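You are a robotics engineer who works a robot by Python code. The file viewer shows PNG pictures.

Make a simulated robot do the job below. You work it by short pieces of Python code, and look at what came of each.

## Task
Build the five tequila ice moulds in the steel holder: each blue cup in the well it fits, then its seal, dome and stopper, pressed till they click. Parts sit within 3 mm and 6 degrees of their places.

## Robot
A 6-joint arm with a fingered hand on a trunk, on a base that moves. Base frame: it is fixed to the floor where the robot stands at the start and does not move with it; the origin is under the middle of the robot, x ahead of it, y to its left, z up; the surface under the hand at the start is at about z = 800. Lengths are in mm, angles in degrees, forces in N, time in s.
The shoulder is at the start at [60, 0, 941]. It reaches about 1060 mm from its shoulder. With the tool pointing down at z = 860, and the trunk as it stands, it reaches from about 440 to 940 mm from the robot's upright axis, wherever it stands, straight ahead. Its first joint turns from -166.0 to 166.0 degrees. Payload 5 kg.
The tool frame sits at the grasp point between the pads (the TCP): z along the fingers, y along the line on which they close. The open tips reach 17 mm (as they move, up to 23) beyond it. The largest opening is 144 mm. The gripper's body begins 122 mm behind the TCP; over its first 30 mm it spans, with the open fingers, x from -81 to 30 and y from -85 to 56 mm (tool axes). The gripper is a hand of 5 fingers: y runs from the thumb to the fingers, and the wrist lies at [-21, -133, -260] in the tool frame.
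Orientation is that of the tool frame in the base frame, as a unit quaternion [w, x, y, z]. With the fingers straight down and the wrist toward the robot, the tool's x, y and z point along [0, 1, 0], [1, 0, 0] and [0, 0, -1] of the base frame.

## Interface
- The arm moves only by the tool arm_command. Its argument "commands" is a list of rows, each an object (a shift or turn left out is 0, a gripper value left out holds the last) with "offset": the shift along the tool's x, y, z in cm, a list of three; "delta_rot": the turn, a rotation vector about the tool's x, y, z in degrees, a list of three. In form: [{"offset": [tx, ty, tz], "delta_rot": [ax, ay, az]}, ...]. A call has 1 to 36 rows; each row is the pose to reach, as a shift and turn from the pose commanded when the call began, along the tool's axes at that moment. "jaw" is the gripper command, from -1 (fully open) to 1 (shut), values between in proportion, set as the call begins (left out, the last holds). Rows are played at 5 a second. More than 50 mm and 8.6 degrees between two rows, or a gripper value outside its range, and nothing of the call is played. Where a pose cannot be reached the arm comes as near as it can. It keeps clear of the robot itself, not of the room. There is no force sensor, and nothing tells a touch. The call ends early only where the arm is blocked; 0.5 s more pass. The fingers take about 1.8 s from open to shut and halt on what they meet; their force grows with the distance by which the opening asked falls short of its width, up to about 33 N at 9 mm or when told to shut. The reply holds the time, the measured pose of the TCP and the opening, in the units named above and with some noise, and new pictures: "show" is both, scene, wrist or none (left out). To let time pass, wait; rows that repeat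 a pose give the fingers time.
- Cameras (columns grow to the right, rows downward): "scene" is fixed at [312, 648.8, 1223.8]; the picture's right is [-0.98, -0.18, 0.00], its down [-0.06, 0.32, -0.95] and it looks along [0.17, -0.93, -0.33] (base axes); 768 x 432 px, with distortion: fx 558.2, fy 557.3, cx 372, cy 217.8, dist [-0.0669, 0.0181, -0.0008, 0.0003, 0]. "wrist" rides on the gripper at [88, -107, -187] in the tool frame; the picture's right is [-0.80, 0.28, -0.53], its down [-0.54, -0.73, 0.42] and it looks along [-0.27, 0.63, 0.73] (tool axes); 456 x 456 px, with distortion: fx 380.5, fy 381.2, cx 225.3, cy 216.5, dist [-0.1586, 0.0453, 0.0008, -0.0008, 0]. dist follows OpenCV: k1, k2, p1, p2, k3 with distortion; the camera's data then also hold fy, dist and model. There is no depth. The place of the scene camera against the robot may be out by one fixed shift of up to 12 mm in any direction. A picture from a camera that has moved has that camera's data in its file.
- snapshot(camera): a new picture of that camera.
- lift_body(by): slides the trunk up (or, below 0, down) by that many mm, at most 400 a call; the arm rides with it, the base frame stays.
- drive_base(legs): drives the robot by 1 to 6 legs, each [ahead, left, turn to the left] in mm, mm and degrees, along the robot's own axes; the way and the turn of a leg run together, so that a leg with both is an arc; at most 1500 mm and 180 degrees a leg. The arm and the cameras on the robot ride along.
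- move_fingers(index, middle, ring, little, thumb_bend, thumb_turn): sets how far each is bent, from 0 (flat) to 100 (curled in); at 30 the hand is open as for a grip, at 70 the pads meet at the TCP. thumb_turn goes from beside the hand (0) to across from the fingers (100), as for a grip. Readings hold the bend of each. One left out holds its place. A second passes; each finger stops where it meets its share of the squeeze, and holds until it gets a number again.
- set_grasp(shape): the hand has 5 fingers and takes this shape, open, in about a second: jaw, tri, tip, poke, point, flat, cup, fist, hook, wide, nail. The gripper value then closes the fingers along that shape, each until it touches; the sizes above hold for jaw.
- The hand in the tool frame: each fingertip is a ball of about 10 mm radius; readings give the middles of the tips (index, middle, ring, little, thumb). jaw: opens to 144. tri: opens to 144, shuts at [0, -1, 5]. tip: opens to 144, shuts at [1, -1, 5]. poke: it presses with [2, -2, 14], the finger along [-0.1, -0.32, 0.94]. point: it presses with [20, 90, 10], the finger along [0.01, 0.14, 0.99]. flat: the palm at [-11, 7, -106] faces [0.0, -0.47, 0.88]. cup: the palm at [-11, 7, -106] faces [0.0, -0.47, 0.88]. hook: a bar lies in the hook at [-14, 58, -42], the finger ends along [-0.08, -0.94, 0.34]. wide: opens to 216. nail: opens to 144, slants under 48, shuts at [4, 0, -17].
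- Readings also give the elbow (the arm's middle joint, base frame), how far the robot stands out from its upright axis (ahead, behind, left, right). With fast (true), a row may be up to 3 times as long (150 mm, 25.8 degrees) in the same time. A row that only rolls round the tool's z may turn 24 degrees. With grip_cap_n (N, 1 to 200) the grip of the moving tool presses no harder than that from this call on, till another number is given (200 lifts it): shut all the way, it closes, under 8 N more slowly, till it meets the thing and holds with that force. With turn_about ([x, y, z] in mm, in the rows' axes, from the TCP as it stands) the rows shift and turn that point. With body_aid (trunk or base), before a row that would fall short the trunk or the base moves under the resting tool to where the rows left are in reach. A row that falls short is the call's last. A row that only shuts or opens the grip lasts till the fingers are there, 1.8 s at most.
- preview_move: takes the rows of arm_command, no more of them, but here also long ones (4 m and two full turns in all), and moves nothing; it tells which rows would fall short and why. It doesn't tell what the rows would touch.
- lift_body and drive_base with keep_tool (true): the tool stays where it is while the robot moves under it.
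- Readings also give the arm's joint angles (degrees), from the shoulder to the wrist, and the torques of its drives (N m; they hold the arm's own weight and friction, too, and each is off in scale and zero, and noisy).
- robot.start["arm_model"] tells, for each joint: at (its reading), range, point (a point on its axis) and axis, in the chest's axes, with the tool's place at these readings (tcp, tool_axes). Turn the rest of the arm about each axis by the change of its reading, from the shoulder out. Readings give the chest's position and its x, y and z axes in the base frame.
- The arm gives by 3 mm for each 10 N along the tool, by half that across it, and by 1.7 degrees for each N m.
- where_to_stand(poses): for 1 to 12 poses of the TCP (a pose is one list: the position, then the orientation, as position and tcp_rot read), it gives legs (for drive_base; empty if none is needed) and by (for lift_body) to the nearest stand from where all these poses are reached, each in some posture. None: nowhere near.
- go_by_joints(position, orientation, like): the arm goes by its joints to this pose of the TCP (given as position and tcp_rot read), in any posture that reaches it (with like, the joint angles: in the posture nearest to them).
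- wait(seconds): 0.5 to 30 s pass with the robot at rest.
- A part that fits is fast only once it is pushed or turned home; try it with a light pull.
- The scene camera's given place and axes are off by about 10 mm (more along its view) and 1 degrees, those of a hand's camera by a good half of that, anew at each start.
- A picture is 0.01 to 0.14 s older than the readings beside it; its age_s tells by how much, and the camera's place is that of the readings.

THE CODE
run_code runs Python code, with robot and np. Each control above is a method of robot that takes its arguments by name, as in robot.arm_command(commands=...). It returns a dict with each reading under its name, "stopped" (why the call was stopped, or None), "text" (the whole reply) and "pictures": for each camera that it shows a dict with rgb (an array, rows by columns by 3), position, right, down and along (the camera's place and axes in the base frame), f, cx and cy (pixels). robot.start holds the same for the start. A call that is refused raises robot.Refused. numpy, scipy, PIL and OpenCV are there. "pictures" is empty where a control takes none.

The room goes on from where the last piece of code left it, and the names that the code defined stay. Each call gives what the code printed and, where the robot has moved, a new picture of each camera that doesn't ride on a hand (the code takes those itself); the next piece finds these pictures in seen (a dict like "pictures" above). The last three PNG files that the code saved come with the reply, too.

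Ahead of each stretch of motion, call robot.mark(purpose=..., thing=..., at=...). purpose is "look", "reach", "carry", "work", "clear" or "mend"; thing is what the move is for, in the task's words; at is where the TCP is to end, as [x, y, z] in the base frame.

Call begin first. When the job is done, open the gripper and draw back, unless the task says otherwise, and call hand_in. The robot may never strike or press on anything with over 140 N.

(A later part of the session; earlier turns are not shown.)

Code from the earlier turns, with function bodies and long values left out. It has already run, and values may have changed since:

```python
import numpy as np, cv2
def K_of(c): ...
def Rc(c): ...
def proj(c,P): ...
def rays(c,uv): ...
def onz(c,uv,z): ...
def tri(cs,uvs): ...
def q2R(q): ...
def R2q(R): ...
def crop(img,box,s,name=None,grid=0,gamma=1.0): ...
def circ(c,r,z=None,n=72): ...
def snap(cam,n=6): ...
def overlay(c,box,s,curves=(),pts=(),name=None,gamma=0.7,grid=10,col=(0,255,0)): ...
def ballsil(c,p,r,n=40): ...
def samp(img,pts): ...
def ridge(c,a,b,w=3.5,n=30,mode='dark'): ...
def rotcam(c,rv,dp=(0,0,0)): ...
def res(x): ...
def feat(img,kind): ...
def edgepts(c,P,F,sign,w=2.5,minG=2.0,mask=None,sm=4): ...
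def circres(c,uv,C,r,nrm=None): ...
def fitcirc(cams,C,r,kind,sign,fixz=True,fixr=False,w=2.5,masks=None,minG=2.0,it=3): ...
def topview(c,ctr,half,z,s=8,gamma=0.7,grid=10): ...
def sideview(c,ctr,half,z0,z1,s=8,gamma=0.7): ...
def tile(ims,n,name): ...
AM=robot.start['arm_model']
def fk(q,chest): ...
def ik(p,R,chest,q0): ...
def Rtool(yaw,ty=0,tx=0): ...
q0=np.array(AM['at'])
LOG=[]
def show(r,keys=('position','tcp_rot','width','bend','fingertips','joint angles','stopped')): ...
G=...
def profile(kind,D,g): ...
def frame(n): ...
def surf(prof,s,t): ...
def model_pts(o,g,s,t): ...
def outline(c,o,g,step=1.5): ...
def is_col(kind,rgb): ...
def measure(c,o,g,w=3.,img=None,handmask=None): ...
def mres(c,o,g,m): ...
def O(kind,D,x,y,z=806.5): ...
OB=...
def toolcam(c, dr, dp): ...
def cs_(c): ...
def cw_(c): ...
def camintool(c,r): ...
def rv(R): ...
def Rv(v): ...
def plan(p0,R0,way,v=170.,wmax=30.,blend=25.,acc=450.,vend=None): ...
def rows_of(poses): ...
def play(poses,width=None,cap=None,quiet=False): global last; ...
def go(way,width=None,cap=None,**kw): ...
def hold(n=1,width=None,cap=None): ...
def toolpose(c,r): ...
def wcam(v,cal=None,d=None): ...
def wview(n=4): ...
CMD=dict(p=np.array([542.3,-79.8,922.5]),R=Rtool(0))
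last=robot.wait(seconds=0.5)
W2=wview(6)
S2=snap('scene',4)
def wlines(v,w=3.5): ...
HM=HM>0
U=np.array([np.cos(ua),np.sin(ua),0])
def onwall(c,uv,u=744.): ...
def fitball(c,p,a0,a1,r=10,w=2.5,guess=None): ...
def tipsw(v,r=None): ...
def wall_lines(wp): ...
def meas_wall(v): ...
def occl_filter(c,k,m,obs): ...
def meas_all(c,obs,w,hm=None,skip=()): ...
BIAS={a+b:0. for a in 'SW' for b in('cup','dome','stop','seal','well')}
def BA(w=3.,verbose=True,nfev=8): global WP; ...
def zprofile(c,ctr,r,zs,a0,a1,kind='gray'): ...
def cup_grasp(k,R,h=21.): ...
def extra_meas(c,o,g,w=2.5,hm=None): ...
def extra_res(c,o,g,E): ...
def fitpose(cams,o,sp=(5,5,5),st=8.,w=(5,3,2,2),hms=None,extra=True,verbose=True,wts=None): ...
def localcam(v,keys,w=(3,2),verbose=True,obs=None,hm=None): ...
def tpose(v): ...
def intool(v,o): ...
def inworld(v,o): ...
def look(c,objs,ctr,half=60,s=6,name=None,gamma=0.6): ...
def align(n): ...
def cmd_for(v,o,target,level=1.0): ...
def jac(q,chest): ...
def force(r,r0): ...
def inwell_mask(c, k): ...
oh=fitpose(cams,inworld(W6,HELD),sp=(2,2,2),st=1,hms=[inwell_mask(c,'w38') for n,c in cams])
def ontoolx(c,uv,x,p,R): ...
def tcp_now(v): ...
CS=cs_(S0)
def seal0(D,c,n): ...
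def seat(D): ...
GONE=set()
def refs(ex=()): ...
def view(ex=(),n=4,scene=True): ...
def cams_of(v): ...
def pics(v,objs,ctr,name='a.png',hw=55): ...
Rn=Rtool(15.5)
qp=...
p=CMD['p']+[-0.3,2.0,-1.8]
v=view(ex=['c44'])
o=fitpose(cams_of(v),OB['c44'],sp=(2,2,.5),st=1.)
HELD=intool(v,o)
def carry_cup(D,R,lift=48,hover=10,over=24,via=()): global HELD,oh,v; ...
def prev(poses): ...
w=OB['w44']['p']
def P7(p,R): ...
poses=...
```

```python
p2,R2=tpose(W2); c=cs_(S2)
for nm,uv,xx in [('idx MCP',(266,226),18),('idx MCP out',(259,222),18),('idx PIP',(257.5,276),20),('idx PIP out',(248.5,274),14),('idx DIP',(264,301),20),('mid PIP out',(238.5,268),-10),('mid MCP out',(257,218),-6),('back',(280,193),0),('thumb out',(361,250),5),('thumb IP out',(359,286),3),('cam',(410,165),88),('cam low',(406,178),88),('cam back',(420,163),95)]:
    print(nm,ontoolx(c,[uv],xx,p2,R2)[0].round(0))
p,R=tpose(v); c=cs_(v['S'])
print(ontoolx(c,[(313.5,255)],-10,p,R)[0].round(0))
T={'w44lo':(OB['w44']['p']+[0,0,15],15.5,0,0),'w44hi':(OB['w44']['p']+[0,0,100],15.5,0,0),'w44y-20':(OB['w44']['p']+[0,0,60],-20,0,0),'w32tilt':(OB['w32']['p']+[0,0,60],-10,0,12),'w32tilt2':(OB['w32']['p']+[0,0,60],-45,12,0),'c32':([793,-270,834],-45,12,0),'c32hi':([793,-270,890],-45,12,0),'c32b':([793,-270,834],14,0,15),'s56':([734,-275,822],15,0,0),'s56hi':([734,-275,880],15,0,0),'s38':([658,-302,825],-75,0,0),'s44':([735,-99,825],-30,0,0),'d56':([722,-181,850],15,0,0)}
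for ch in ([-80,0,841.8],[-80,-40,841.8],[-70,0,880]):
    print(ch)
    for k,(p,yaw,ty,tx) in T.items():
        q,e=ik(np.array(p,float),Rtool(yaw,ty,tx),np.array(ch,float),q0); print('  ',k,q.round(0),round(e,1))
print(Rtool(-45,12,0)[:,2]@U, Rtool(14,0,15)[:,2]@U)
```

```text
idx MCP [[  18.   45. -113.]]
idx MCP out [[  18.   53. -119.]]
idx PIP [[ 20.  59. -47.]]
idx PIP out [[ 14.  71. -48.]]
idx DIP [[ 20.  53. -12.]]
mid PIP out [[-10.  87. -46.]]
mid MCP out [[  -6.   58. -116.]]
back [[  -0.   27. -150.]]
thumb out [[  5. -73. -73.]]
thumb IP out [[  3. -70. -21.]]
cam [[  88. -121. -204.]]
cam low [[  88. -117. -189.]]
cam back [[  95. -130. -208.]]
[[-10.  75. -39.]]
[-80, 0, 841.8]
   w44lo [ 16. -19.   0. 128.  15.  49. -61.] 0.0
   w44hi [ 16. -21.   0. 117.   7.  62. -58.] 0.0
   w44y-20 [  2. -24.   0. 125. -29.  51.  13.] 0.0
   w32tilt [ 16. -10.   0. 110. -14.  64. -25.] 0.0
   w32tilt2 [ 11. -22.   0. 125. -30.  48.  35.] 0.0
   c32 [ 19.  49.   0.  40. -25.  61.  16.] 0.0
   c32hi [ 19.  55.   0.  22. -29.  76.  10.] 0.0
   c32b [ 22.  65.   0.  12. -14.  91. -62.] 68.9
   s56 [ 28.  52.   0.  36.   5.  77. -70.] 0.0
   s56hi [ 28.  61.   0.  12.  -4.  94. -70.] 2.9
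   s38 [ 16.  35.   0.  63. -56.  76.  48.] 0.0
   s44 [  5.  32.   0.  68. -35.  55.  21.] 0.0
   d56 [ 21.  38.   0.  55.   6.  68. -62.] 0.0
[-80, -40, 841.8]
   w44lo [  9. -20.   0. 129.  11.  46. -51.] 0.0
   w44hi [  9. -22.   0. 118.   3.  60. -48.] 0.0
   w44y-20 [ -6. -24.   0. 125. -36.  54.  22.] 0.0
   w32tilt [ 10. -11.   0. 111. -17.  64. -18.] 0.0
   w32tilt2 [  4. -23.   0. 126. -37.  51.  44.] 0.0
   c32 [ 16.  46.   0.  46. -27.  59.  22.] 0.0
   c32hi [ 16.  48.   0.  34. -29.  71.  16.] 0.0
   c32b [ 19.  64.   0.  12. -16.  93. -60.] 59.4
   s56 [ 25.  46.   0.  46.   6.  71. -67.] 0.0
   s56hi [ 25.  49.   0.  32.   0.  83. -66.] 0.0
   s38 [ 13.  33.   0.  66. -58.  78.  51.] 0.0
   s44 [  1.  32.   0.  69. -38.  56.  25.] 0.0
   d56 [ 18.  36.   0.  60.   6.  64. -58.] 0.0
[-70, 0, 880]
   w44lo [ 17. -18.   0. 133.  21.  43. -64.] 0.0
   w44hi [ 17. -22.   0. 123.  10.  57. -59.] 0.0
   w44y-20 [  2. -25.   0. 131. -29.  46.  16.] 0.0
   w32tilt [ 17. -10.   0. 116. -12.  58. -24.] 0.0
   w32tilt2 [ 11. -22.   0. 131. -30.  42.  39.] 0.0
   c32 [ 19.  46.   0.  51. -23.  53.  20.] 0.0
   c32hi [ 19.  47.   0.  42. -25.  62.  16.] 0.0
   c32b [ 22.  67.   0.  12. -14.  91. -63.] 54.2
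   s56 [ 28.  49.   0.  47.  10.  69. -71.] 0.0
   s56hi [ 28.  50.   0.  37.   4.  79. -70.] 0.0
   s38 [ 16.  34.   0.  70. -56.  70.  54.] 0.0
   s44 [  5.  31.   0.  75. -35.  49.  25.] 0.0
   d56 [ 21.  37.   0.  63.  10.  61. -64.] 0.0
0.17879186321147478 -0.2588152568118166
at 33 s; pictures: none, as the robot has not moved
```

```python
robot.mark(purpose='carry',thing='blue cup (44 mm) to its well',at=[414,-35,838])
r=robot.drive_base(legs=[[-80,-40,0]],keep_tool=True); print(r['text']); last=r
CMD['p']=np.array(r['position'],float)
v=wview(4); v['S']=snap('scene',4)
def localcam2(v,keys,sp=3.,sr=.4,w=(6,4,2)):
    d=np.zeros(6)
    for ww in w:
        c=wcam(v,d=d); MM=meas_all(c,{k:OB[k] for k in keys},ww,HM)
        def res(d):
            c=wcam(v,d=d); r=[(mres(c,OB[k],G,m)-BIAS['W'+OB[k]['kind']])/0.6 for k,m in MM.items()]; nr=sum(len(a) for a in r)
            return np.concatenate(r+[d/[sp,sp,.6,.1,.1,sr]]),nr
        for it in range(6):
            r,nr=res(d); J=np.array([(res(d+1e-3*e)[0]-r)/1e-3 for e in np.eye(6)]).T
            wt=np.ones(len(r)); wt[:nr]=0.5/(1+(r[:nr]/max(0.6,2*ww*0.6**it))**2); d=d-np.linalg.solve(J.T@(J*wt[:,None]),J.T@(wt*r))
    v['d']=d; print('view d',d.round(2),{k:(m['n'],round(float(np.median(np.abs(mres(wcam(v),OB[k],G,m)-BIAS['W'+OB[k]['kind']]))),2)) for k,m in MM.items()})
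localcam2(v,refs())
oh=fitpose(cams_of(v),inworld(v,HELD),sp=(2,2,2),st=3); print(intool(v,oh)['p'],HELD['p'])
pics(v,[oh,OB['w44'],OB['w32']],oh['p'],hw=150)
d=rays(CS,[(93,346)])[0]; t=((np.array([642,229.6])-CS['position'][:2])@d[:2])/(d[:2]@d[:2]); print('glass rim',CS['position']+t*d)
```

```text
time_s: 35.1
position: [442.8, -78.4, 883.2]
tcp_rot: [-0.001, 0.607, 0.795, 0.0]
width: 34.7
shape: tri
bend: [60.0, 61.0, 100.0, 100.0, 59.0, 100.0]
fingertips: [[11.7, 26.9, 5.2], [-12.8, 25.4, 6.2], [-35.9, -5.6, -93.2], [-51.8, -7.3, -99.7], [-1.1, -31.0, 4.0]]
joint angles: [15.5, -15.2, 0.0, 117.6, 9.9, 55.5, -57.4]
joint torques: [-0.65, -14.87, 0.27, -18.19, 1.32, -1.27, 0.14]
elbow: [-74.4, -26.0, 1192.9]
trunk travel left (down, up): [-251.0, 339.0]
robot x, y, heading: [-80.7, -41.9, 0.2]
stands out: [608.0, 319.0, 319.0, 319.0]
chest position: [-79.5, -38.9, 841.3]
chest axes: [[1.0, 0.0, -0.0002], [0.0, 1.0, -0.0004], [0.0002, 0.0004, 1.0]]
view d [ 0.84 -1.01 -0.66 -0.    0.08  0.01] {'c50': (88, 0.19), 'd50': (78, 0.15), 'd44': (58, 0.14), 's50': (145, 0.12), 'p1': (45, 0.08), 'p2': (12, 0.07), 'p5': (35, 0.17), 'w44': (80, 0.2), 'w32': (15, 0.1), 'w50': (55, 0.11)}
cup 44 p [444.84 -78.72 855.  ] tilt [-0.6 -0.4] sd [0.21 0.11 0.29 0.32 0.29] n [111, 47] med px 0.2
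[ 0.313  1.119 27.421] [ 0.103  0.964 27.224]
glass rim [646.221 233.195 940.451]
at 35 s; pictures: scene, a.png
```

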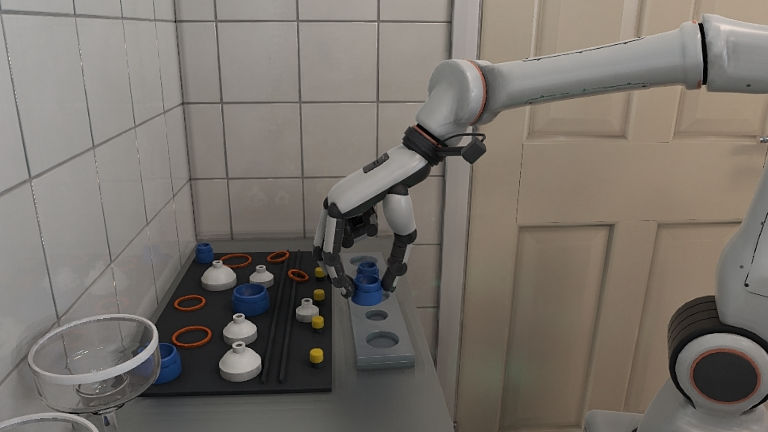

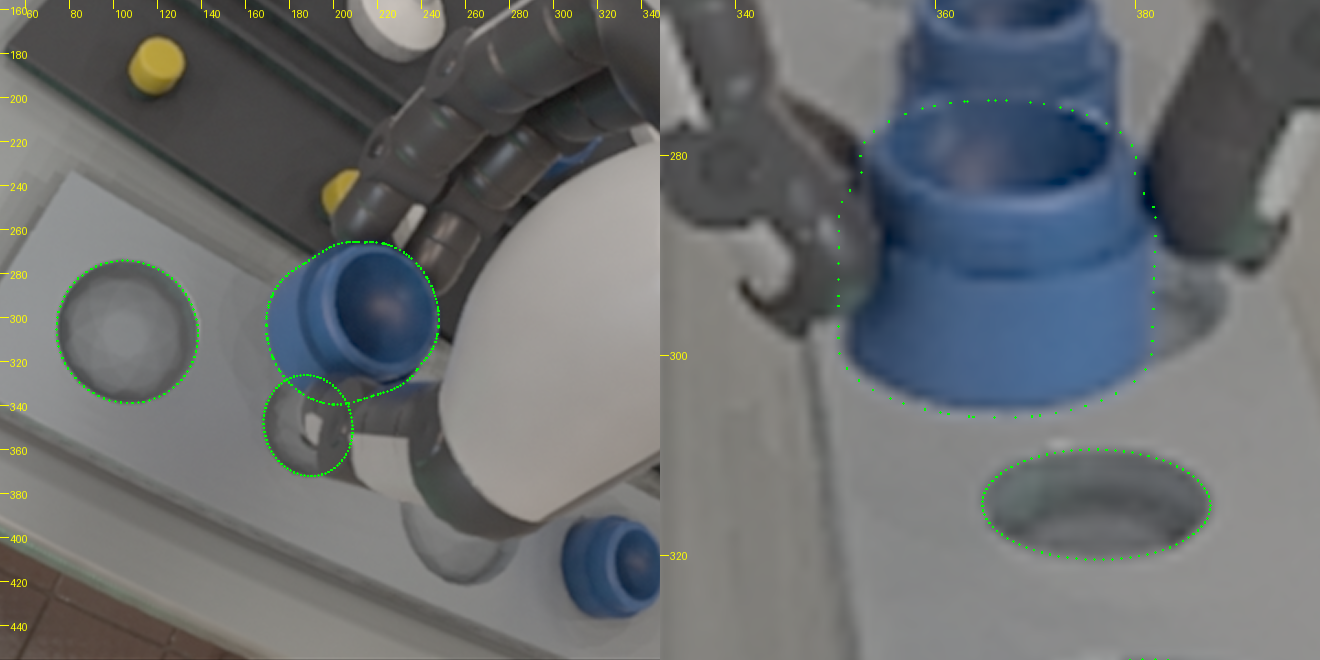

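```python
_play=play
def play(poses,width=None,cap=None,quiet=False):
    t=robot.preview_move(commands=rows_of(poses))['text']
    if 'every row is in reach' not in t: raise RuntimeError(t)
    return _play(poses,width,cap,quiet)
def hover_cup(D,R,way,hover=5,over=26):
    global v,oh,HELD
    w=OB['w%d'%D]; tgt=w['p']+[0,0,hover]-R@HELD['p']+[0,0,-1.2]
    go(list(way)+[(tgt+[0,0,over],R),(tgt,R)],blend=22)
    v=view(); oh=fitpose(cams_of(v),inworld(v,HELD),sp=(1.5,1.5,1.5),st=3); HELD=intool(v,oh); print(HELD['p'],'to go',(w['p']-oh['p']).round(2)); pics(v,[oh,w],oh['p']+[0,0,10])
hover_cup(44,Rn,[])
```

```text
t=36.4 rows=5 pos=[415.0, -33.6, 850.5] err=[1.8 1.6 0.8] rot=[ 0.07  0.09 -0.23] w=35.4 tips=[[11.9, 26.5, 4.4], [-11.6, 25.3, 5.9], [0.4, -31.3, 3.9]] stopped=None
view d [ 0.15 -1.51  0.43 -0.04 -0.01  0.01] tcp [415.3 -35.5 850.5] track [ 2.1 -0.3  0.8]
cup 44 p [415.68 -34.68 823.17] tilt [-0.6 -0.7] sd [0.21 0.11 0.27 0.33 0.3 ] n [110, 62] med px 0.19
[ 0.671  0.613 27.298] to go [-1.6  -0.17 -4.51]
at 36 s; pictures: scene, a.png
```

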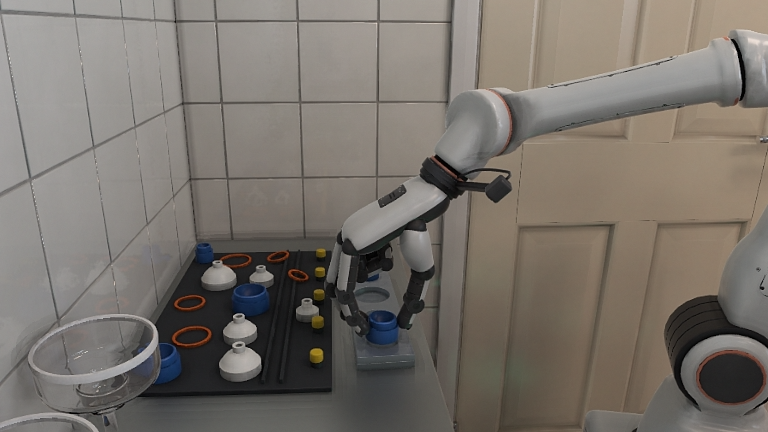

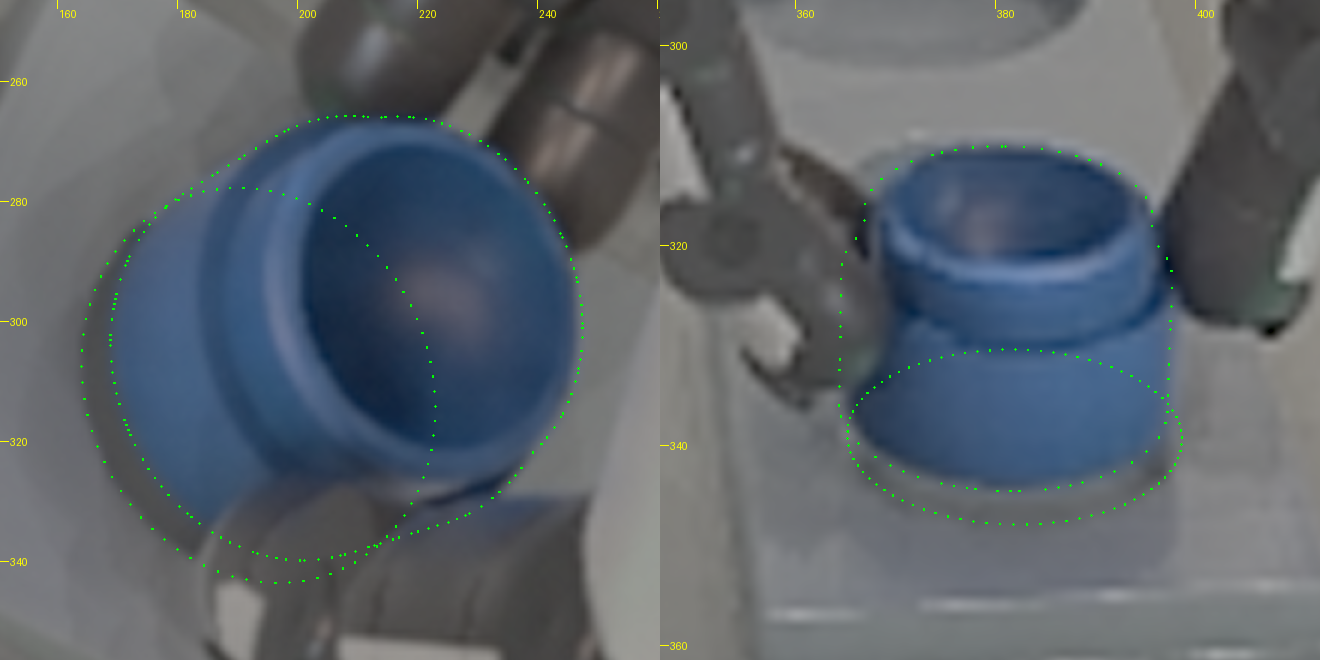

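```python
def insert_cup(D,zt=838.4):
    global v,oh
    w=OB['w%d'%D]; r0=last; d=w['p']-oh['p']; dz=zt-tcp_now(v)[2]; p=CMD['p']+[d[0],d[1],0]; R=CMD['R']
    play([(p+[0,0,z],R) for z in (max(-1.5,d[2]+2.5),d[2],(d[2]+dz)/2,dz)]); print('force',force(last,r0))
    v=view(); cams=cams_of(v)
    oh=fitpose(cams,inworld(v,HELD),sp=(1.5,1.5,2),st=1.5,hms=[inwell_mask(c,'w%d'%D) for n,c in cams]); print(intool(v,oh)['p'],'to go',(w['p']-oh['p']).round(2)); pics(v,[oh],oh['p']+[0,0,10])
insert_cup(44)
```

```text
t=37.6 rows=4 pos=[414.2, -33.9, 837.9] err=[2.6 1.5 0.3] rot=[-0.09  0.07 -0.29] w=35.5 tips=[[11.9, 26.5, 4.4], [-12.1, 25.3, 5.9], [0.4, -31.3, 3.9]] stopped=None
force [ 1.716 -2.467  2.81 ]
view d [-0.71 -0.75  0.32  0.05 -0.09  0.04] tcp [413.5 -35.1 838.1] track [1.9 0.3 0.4]
cup 44 p [413.43 -34.22 811.36] tilt [-0.4 -0.6] sd [0.39 0.26 0.39 0.42 0.45] n [61, 31] med px 0.16
[ 0.891  0.123 26.692] to go [ 0.65 -0.63  7.3 ]
at 38 s; pictures: scene, a.png
```

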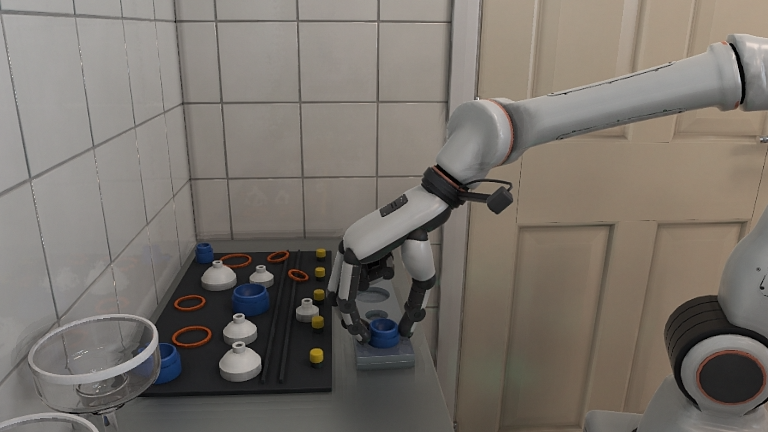

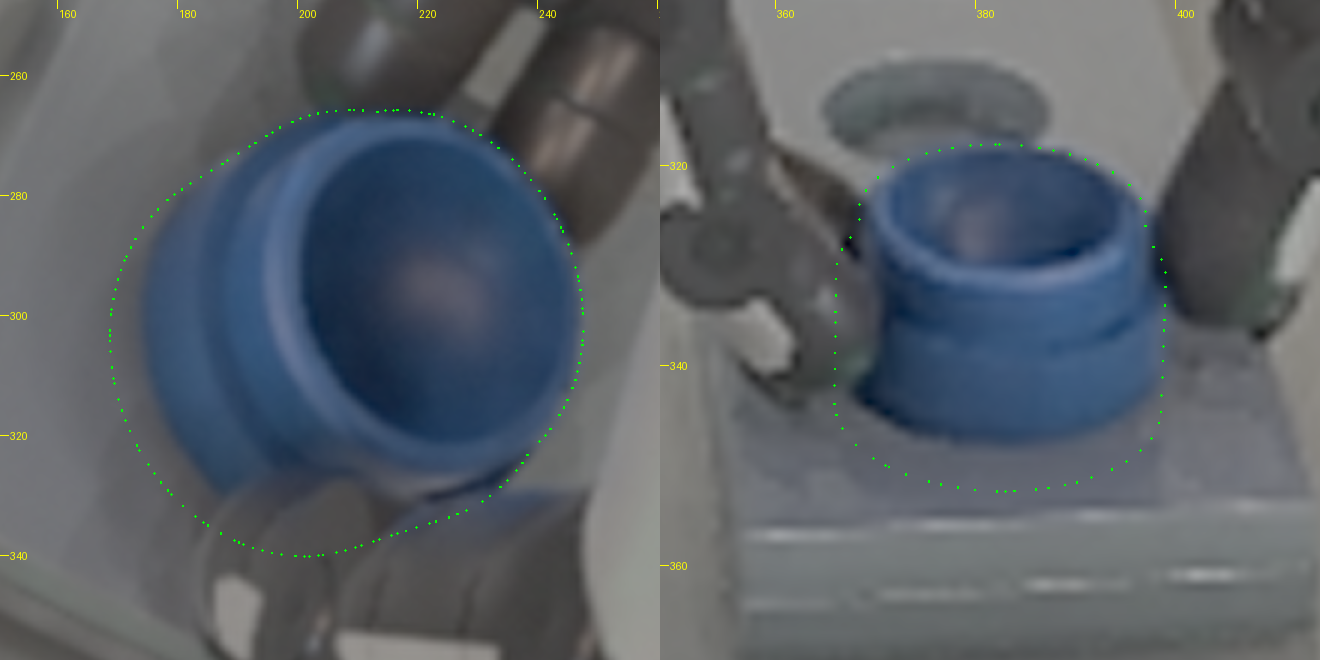

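```python
def release(thing,width,up=26,nh=3,R=None,cap=None):
    p=CMD['p'].copy(); R=CMD['R']
    robot.mark(purpose='clear',thing=thing,at=(p+[0,0,up]).round().tolist())
    return play([(p,R)]*nh+plan(p,R,[(p+[0,0,up],R)],v=130),width=width,cap=cap)
release('blue cup (44 mm)',68,up=28); seat(44)
Rc50=Rtool(-45); pg=cup_grasp('c50',Rc50,22.)+[0,0,-1.]; print(pg)
robot.mark(purpose='reach',thing='blue cup (50 mm)',at=pg.round().tolist())
a=CMD['p']
go([(np.r_[a[:2]+0.15*(pg-a)[:2],882],Rtool(8)),(np.r_[pg[:2],880],Rc50),(pg,Rc50)],blend=24,wmax=38)
v=view(ex=['c50']); o=fitpose(cams_of(v)[:1],OB['c50'],sp=(2,2,.3),st=.3); print(intool(v,o)['p'])
pics(v,[o],o['p']+[0,0,15])
c=cs_(snap('scene',3)); _=fitpose([('S',c)],OB['c44'],sp=(.5,.5,3),st=.5,hms=[inwell_mask(c,'w44')])
```

```text
t=40.2 rows=6 pos=[411.8, -35.6, 863.0] err=[ 0.2 -0.2 -2.6] rot=[ 0.07  0.09 -0.23] w=68.8 tips=[[11.6, 43.5, 6.2], [-13.2, 44.0, 5.1], [-0.2, -46.0, 4.6]] stopped=None
[679.965  84.584 833.127]
t=43.6 rows=12 pos=[683.1, 84.7, 832.0] err=[ 3.1  0.1 -1.1] rot=[ 0.11  0.04 -0.08] w=69.0 tips=[[11.6, 43.5, 6.2], [-13.2, 44.0, 5.1], [-0.2, -46.0, 4.6]] stopped=None
view d [ 1.03  0.7  -0.82 -0.06 -0.01  0.02] tcp [683.8  85.3 831.3] track [ 3.9  0.7 -1.8]
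cup 50 p [680.45  82.66 807.16] tilt [ 0.1 -0.1] sd [0.07 0.16 0.21 0.2  0.2 ] n [143] med px 0.2
[-4.253 -0.543 24.126]
cup 44 p [413.7  -34.92 809.46] tilt [-0.1  0. ] sd [0.33 0.49 0.51 0.48 0.5 ] n [35] med px 0.09
at 44 s; pictures: scene, a.png
```

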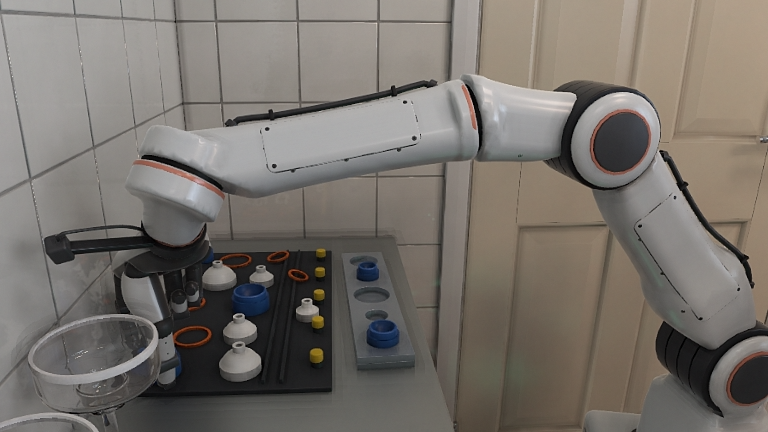

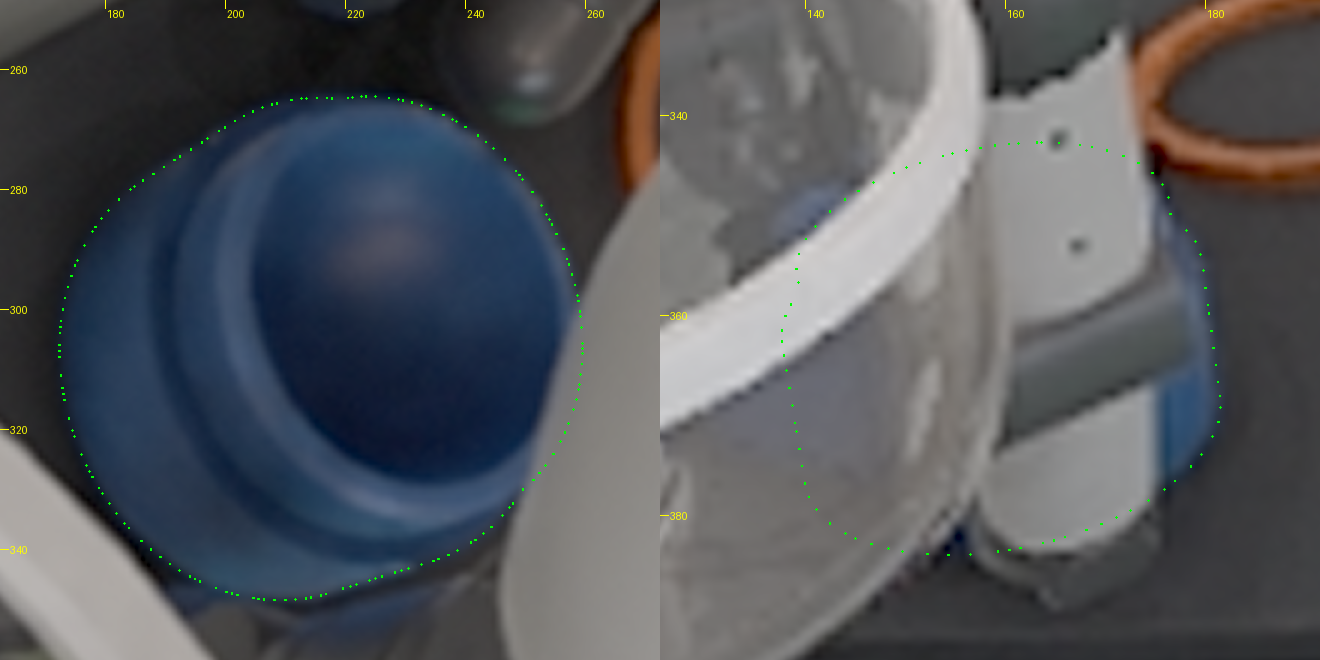

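```python
CMD['p']=CMD['p']+[2,0,-1.]
def grip_cup(k,o,h=22.,n=6,gain=1.):
    global v,HELD
    R=CMD['R']; OB[k]=dict(OB[k],p=np.r_[o['p'][:2],G['zm']]); d=cup_grasp(k,R,h)-tcp_now(v); print('corr',d.round(1))
    play([(CMD['p']+gain*d,R)]*n,width=0,cap=18)
    v=view(ex=[k]); o=fitpose(cams_of(v)[:1],OB[k],sp=(2,2,.5),st=1.); HELD=intool(v,o); print(HELD['p'],HELD['n']); GONE.add(k)
grip_cup('c50',o)
assert last['width']>38
robot.mark(purpose='carry',thing='blue cup (50 mm) to its well',at=[491,-300,838])
a=CMD['p'].copy()
hover_cup(50,Rn,[(a+[-3,0,54],None),(np.array([585,-130,888]),Rtool(-10))],over=34)
```

```text
corr [-4.2 -1.1  2.8]
t=45.3 rows=6 pos=[679.1, 83.4, 833.6] err=[ 1.3 -0.1 -1.4] rot=[ 0.    0.   -0.08] w=42.8 tips=[[11.0, 29.5, 6.3], [-12.7, 29.7, 5.3], [-0.5, -34.7, 4.1]] stopped=None
view d [ 0.49  0.31 -0.19 -0.06  0.02 -0.  ] tcp [679.4  83.4 833.6] track [ 1.6 -0.1 -1.3]
cup 50 p [678.2   84.37 806.68] tilt [0.1 0. ] sd [0.13 0.21 0.26 0.32 0.27] n [126] med px 0.19
[-0.106 -1.555 26.945] [ 0.001  0.002 -1.   ]
t=49.7 rows=17 pos=[491.1, -298.0, 851.6] err=[-2.7  0.8  2.2] rot=[-0.02  0.16 -0.39] w=39.8 tips=[[12.5, 28.5, 5.8], [-12.2, 29.1, 5.3], [-0.5, -34.7, 4.1]] stopped=None
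view d [ 0.58 -1.67 -0.47 -0.06  0.06 -0.12] tcp [ 492.  -299.9  850.9] track [-1.8 -1.2  1.5]
cup 50 p [ 492.36 -300.02  822.46] tilt [-1.   0.4] sd [0.21 0.11 0.28 0.32 0.29] n [122, 41] med px 0.21
[-0.194  0.43  28.452] to go [ 0.01  0.75 -3.8 ]
at 50 s; pictures: scene, a.png
```

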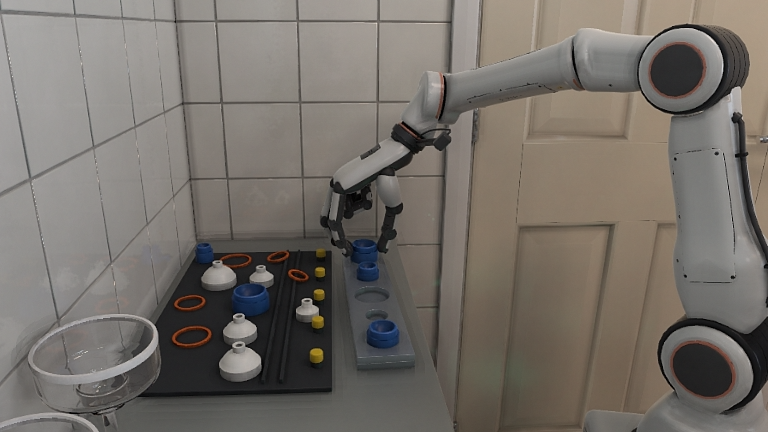

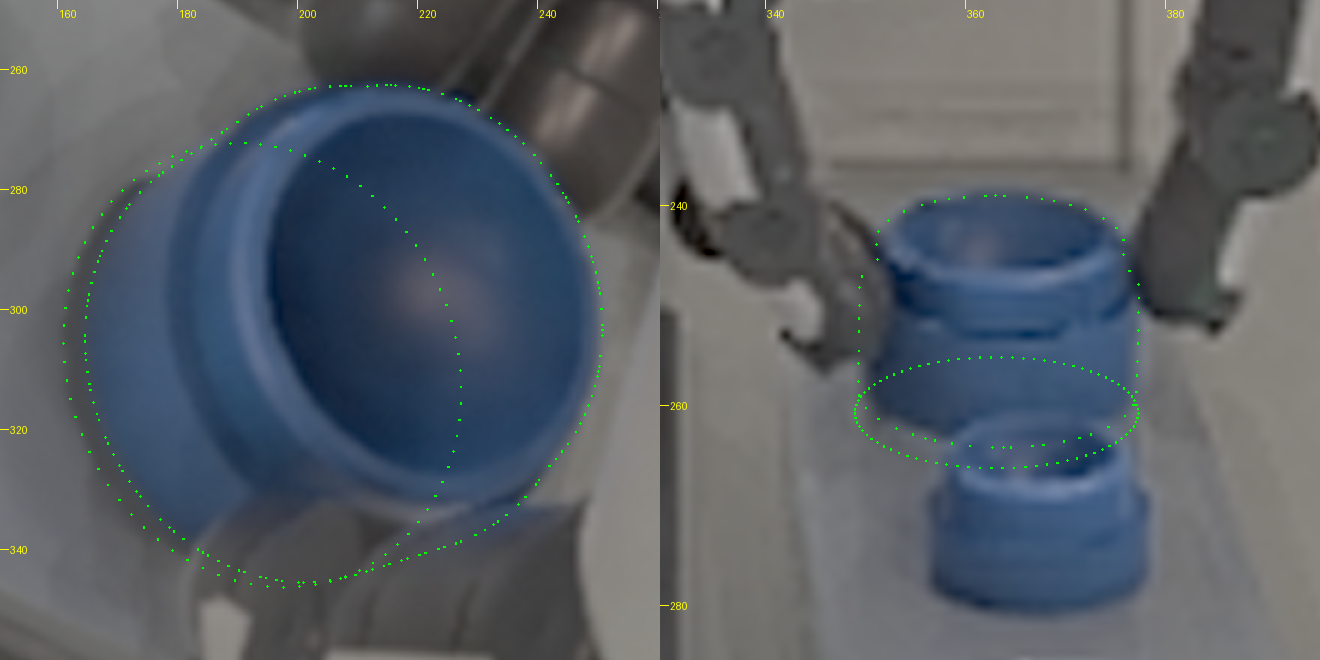

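```python
insert_cup(50,838.6)
```

```text
t=51.0 rows=4 pos=[493.2, -298.6, 837.8] err=[-0.7 -0.6  0.7] rot=[-0.11  0.23  0.03] w=39.8 tips=[[12.5, 28.5, 5.8], [-12.2, 29.1, 5.3], [-0.5, -34.7, 4.1]] stopped=None
force [ 2.854 -1.122 -0.238]
view d [ 0.09 -0.26 -0.07  0.01  0.01 -0.03] tcp [ 492.7 -298.6  837.8] track [-1.1 -0.6  0.7]
cup 50 p [ 492.89 -298.37  809.52] tilt [-0.8 -0.6] sd [0.44 0.24 0.46 0.4  0.42] n [69, 25] med px 0.17
[ 0.208  0.336 28.259] to go [-0.52 -0.9   9.14]
at 51 s; pictures: scene, a.png
```

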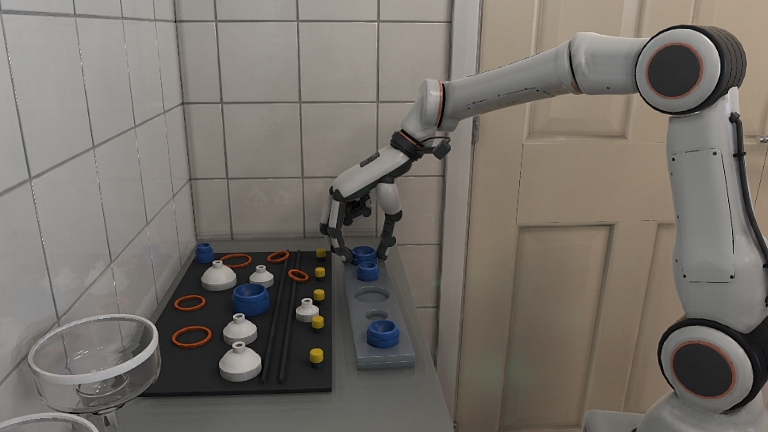

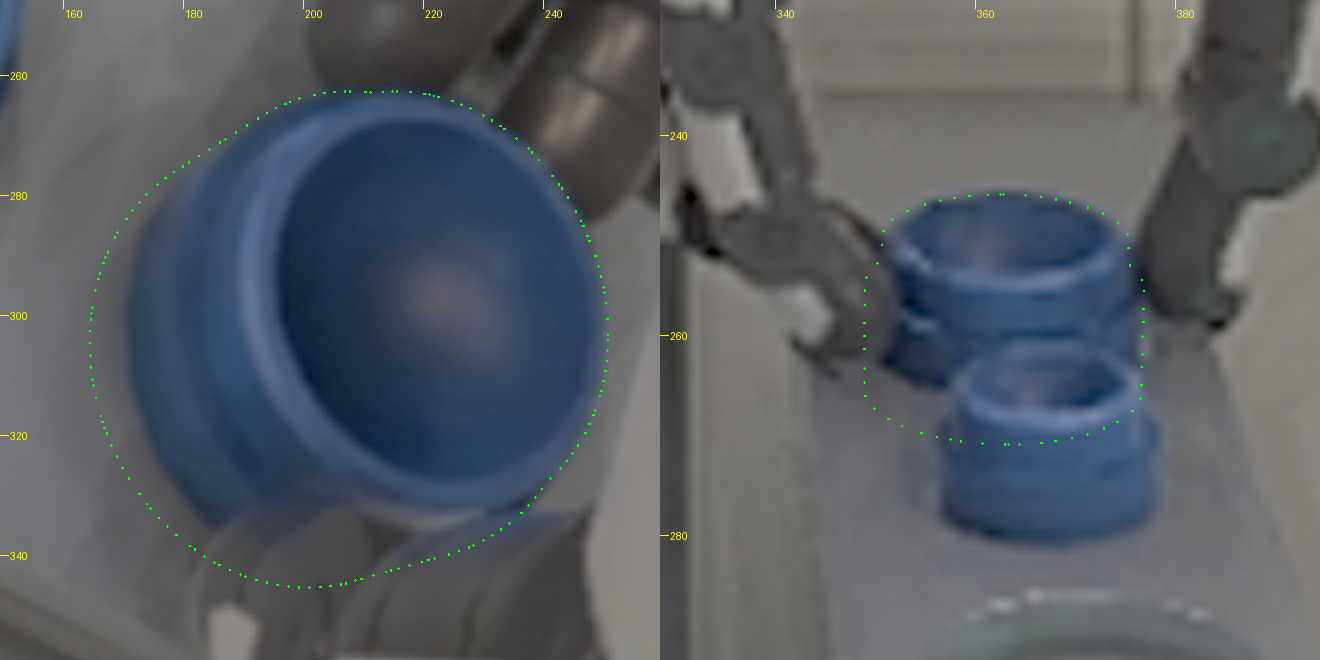

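```python
def handpts(w,shape='tri'):
    h=w/2
    L=[(12,h+10,5,10),(16,h+23.5,-12,9),(18,h+30,-47,11),(20,45,-113,14),(-6,47,-113,12),(0,-h-10,4,11),(2,-h-30,-21,11),(5,-60,-70,16),(88,-115,-197,28),(-36,25,-58,10),(-36,-5,-58,10),(-60,10,-68,10),(-70,35,-110,12)]
    if shape=='tri': L+=[(-12,h+10,5,10),(-12,h+27,-12,9),(-10,h+47,-44,11)]
    return np.array(L,float)
def wallgap(poses,w,shape='tri'):
    H=handpts(w,shape); g=[751-((H[:,:3]@R.T+p)@U+H[:,3]) for p,R in poses]; g=np.array(g); i=np.unravel_index(g.argmin(),g.shape)
    return round(g.min(),1),i
release('blue cup (50 mm)',64,up=28); seat(50)
Rc32=Rtool(-48,13); 
o=OB['c32']; pg=o['p']+[0,0,21.5]-Rc32@np.array([-0.5,1.7,4.7]); print(pg)
robot.mark(purpose='reach',thing='blue cup (32 mm)',at=pg.round().tolist())
a=CMD['p']; pre=pg+[0,0,38]-8*U
ps=plan(CMD['p'],CMD['R'],[(np.r_[a[:2]+0.15*(pg-a)[:2],880],Rtool(5,2)),(np.r_[(pre-28*U)[:2],882],Rc32),(pre,Rc32)],blend=24,wmax=38)
print(wallgap(ps,48),wallgap([(pg,Rc32)],48))
play(ps,width=48)
v=view(ex=['c32']); o=fitpose(cams_of(v),OB['c32'],sp=(2,2,.3),st=.3); print(intool(v,o)['p'])
overlay(wcam(v),(0,0,456,456),2,[outline(wcam(v),o,G)[2]],(),'a.png',grid=50)
c=cs_(v['S']); p,R=tpose(v); H=handpts(48)
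overlay(c,(140,70,320,280),4.5,[ballsil(c,R@h[:3]+p,h[3]) for h in H],(),'b.png');
```

```text
t=53.6 rows=6 pos=[491.9, -297.8, 864.4] err=[-2.   0.2 -0.7] rot=[-0.04  0.32  0.03] w=63.3 tips=[[13.1, 41.7, 6.3], [-11.9, 40.3, 5.8], [0.0, -43.7, 4.4]] stopped=None
[ 791.182 -269.601  833.619]
(np.float64(16.5), (np.int64(11), np.int64(1))) (np.float64(8.5), (np.int64(0), np.int64(1)))
t=56.5 rows=12 pos=[781.3, -269.9, 871.1] err=[-2.1  1.7 -0.5] rot=[-0.13  0.16 -0.02] w=47.0 tips=[[12.0, 34.1, 5.8], [-12.1, 34.1, 5.8], [0.2, -34.9, 4.3]] stopped=None
view d [ 1.07  1.08 -0.05  0.03 -0.03 -0.08] tcp [ 782.2 -269.3  870.9] track [-1.2  2.3 -0.8]
cup 32 p [ 792.62 -270.9   807.42] tilt [ 0.  -0.1] sd [0.12 0.14 0.26 0.23 0.22] n [86, 43] med px 0.15
[-7.593  8.113 63.336]
at 57 s; pictures: scene, a.png, b.png
```

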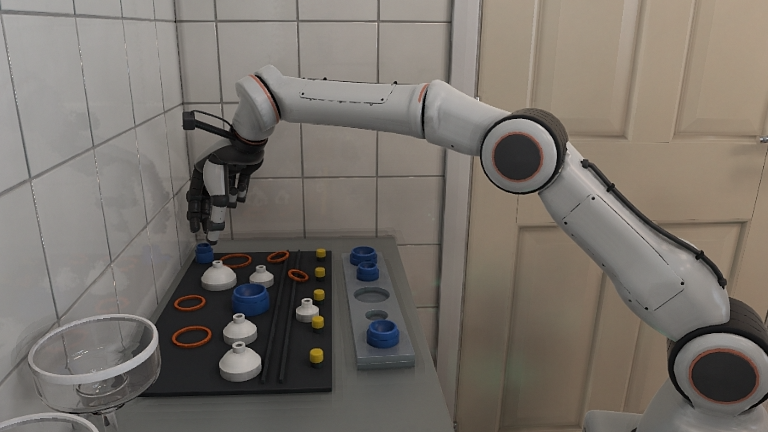

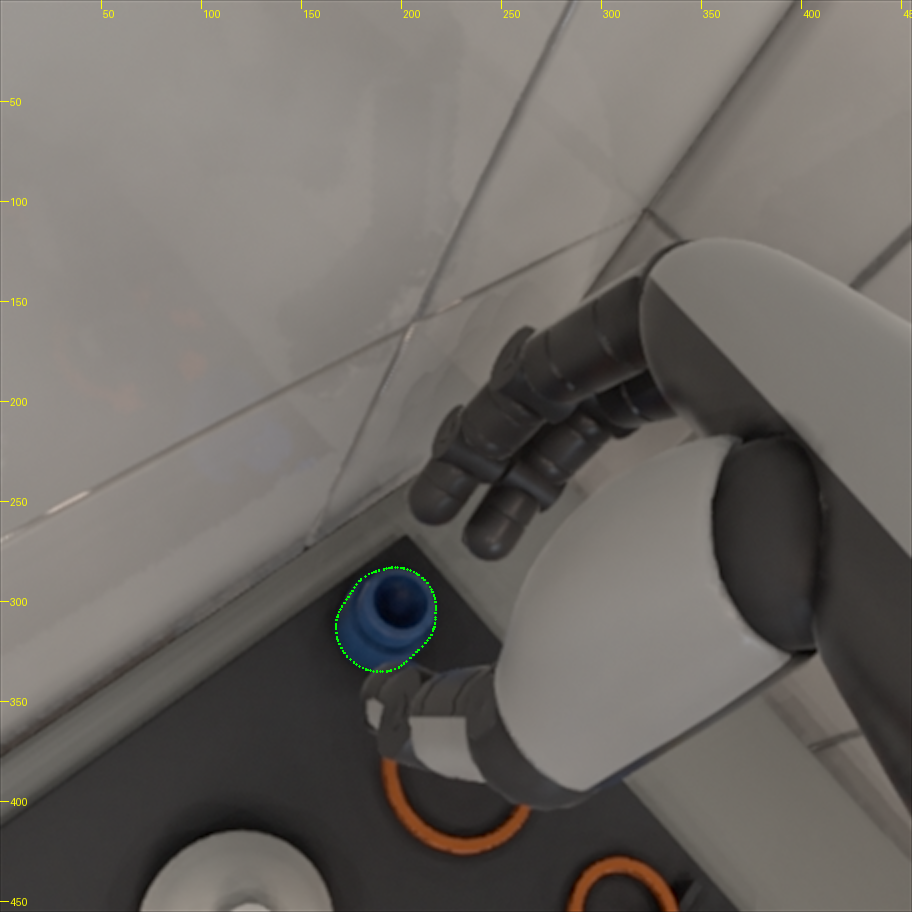

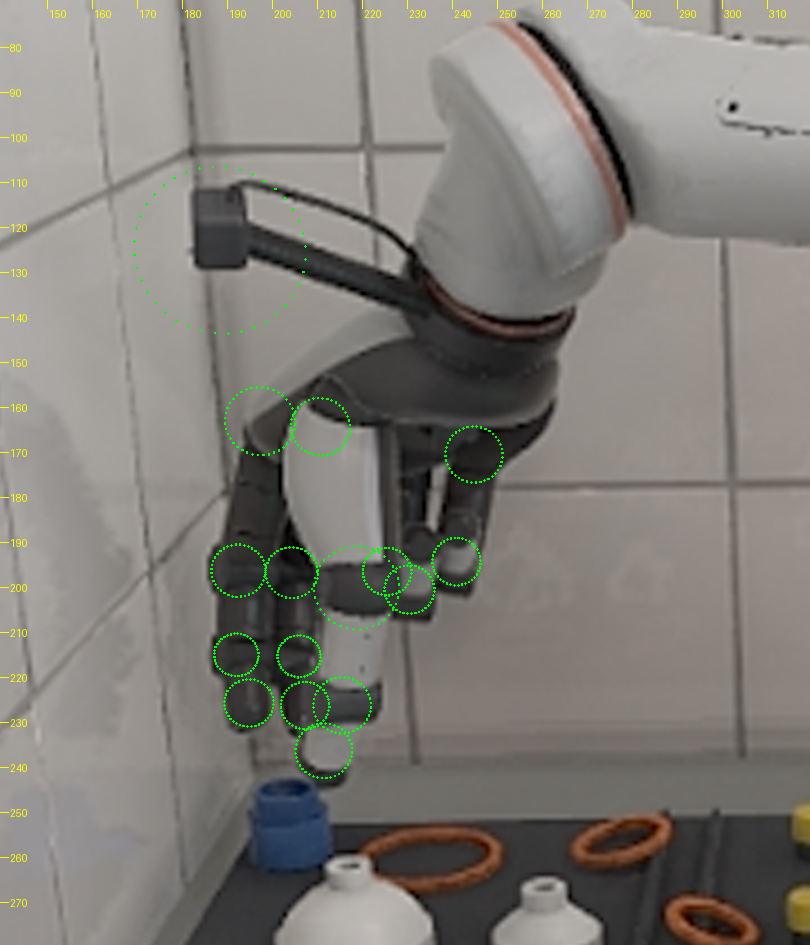

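```python
print((onz(wcam(v),[(153,273),(5,375),(204,241)],801.4)@U).round(1))
OB['c32']['p'][:2]=o['p'][:2]
pg=OB['c32']['p']+[0,0,21.5]-Rc32@np.array([-0.5,1.7,4.7])
tr=tcp_now(v)-CMD['p']
go([(pg-tr*[1,1,0]+[0,0,18]-1*U,Rc32),(pg-tr*[1,1,0]-1*U,Rc32)],v=90,blend=10)
v=view(ex=['c32']); o=fitpose(cams_of(v),OB['c32'],sp=(2,2,.3),st=.3); print(intool(v,o)['p'],'want',Rc32.T@(OB['c32']['p']-pg))
pics(v,[o],o['p']+[0,0,15])
```

```text
[745.5 744.1 743.6]
t=57.8 rows=4 pos=[790.7, -274.6, 834.6] err=[-0.6 -2.1  1. ] rot=[-0.09  0.05 -0.03] w=47.0 tips=[[12.0, 34.1, 5.8], [-12.1, 34.1, 5.8], [0.2, -34.9, 4.3]] stopped=None
view d [ 1.47  1.35 -0.25  0.   -0.03 -0.07] tcp [ 792.3 -273.4  834.4] track [ 1.  -0.8  0.7]
cup 32 p [ 792.61 -271.34  807.6 ] tilt [ 0.1 -0.1] sd [0.11 0.15 0.26 0.22 0.22] n [88, 22] med px 0.16
[-4.494 -1.324 26.422] want [-5.336  1.7   25.649]
at 58 s; pictures: scene, a.png
```

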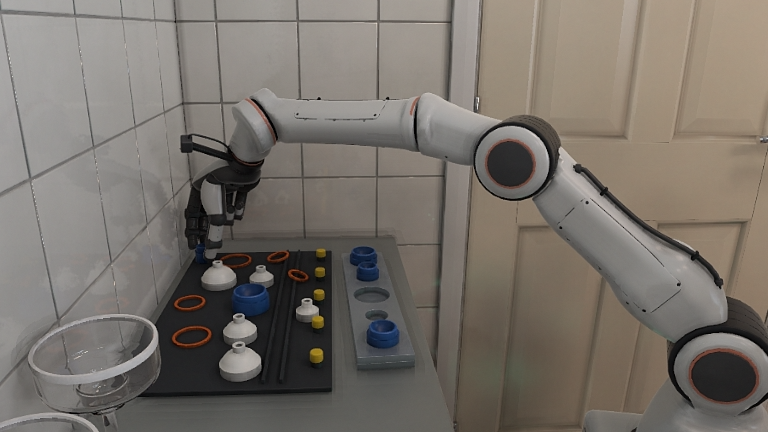

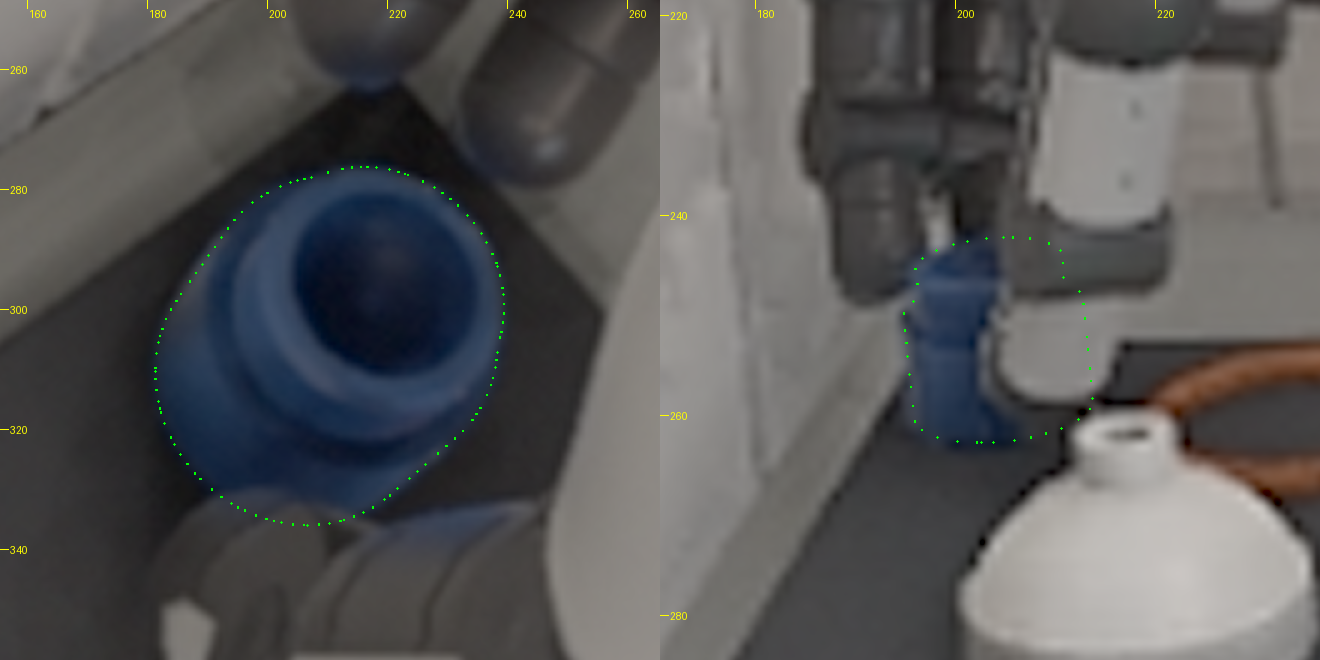

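```python
d=(o['p']-Rc32@np.array([-5.3,1.2,25.4]))-tcp_now(v); print(d)
play([(CMD['p']+d,Rc32)]*6,width=0,cap=15)
v=view(ex=['c32']); o=fitpose(cams_of(v)[:1],dict(OB['c32'],p=o['p']),sp=(2,2,.5),st=2.); HELD=intool(v,o); print(HELD['p'],HELD['n']); GONE.add('c32')
pics(v,[o],o['p']+[0,0,15])
```

```text
[-0.936  2.538 -0.815]
t=59.5 rows=6 pos=[791.0, -270.0, 832.7] err=[ 0.6 -0.  -0.1] rot=[-0.2   0.01 -0.04] w=24.4 tips=[[13.4, 22.2, 5.7], [-13.7, 22.3, 5.0], [-0.4, -22.8, 4.4]] stopped=None
view d [ 0.98  0.19 -0.32  0.   -0.03  0.03] tcp [ 791.8 -270.2  832.4] track [ 1.5 -0.2 -0.4]
cup 32 p [ 793.1  -271.66  807.43] tilt [ 1.7 -1.2] sd [0.27 0.26 0.4  0.53 0.37] n [67] med px 0.16
[-5.641  1.922 24.323] [ 0.231  0.038 -0.972]
at 59 s; pictures: scene, a.png
```

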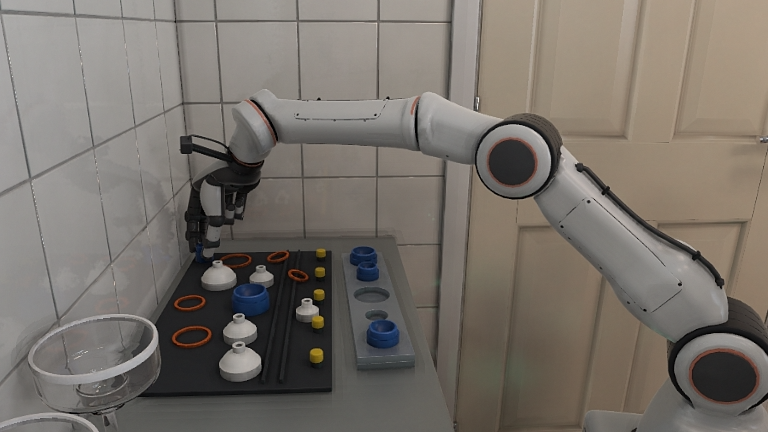

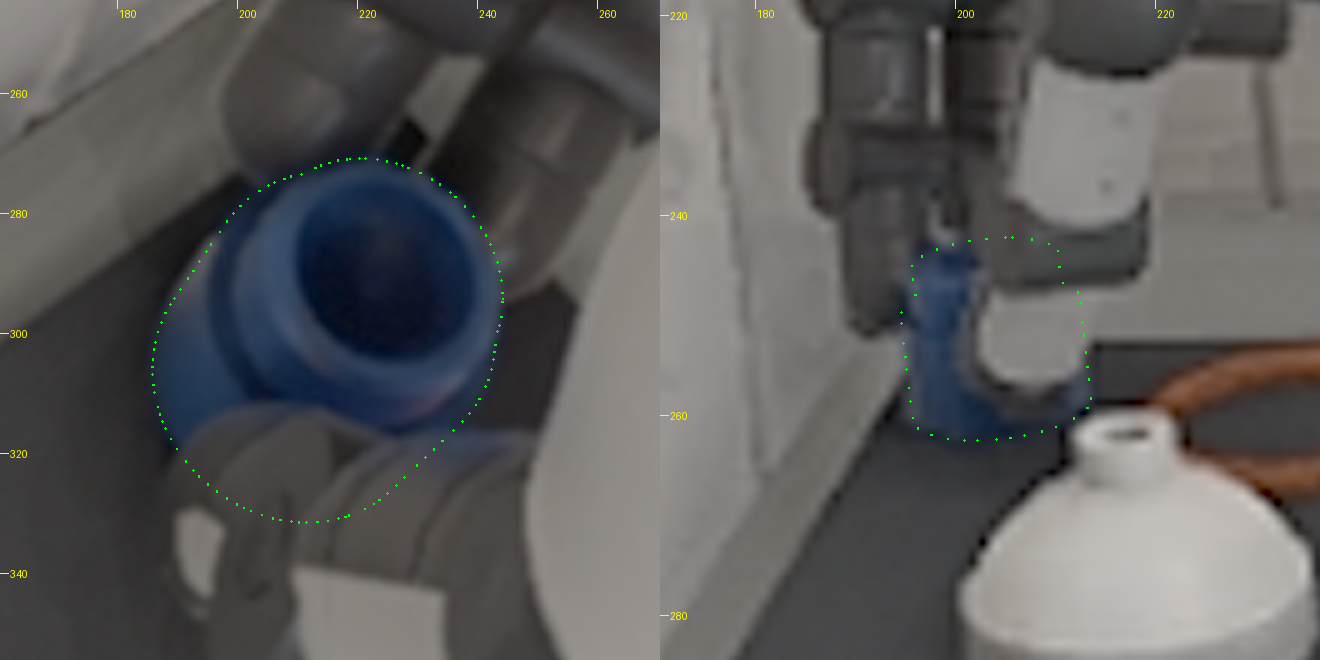

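```python
robot.mark(purpose='carry',thing='blue cup (32 mm) to its well',at=[434,-96,840])
a=CMD['p'].copy(); Rw=Rtool(15.5,13)
print(Rw@HELD['n'])
hover_cup(32,Rw,[(a+[0,0,52]-14*U,None),(np.array([640,-195,887]),Rtool(-28,13))],hover=6,over=36)
```

```text
[0.035 0.016 0.999]
t=63.2 rows=16 pos=[430.5, -100.3, 849.4] err=[-1.4  1.1  1. ] rot=[ 0.07  0.23 -0.19] w=23.8 tips=[[12.3, 21.1, 5.7], [-13.7, 22.3, 5.0], [-0.4, -22.8, 4.4]] stopped=None
view d [ 0.03 -0.81 -0.23 -0.06  0.06  0.01] tcp [ 430.4 -101.4  849.1] track [-1.5  0.1  0.7]
cup 32 p [ 432.18 -101.23  823.69] tilt [2.3 1.4] sd [0.28 0.14 0.36 0.46 0.34] n [75, 39] med px 0.16
[-6.075  1.883 24.672] to go [ 1.53  0.28 -5.03]
at 63 s; pictures: scene, a.png
```

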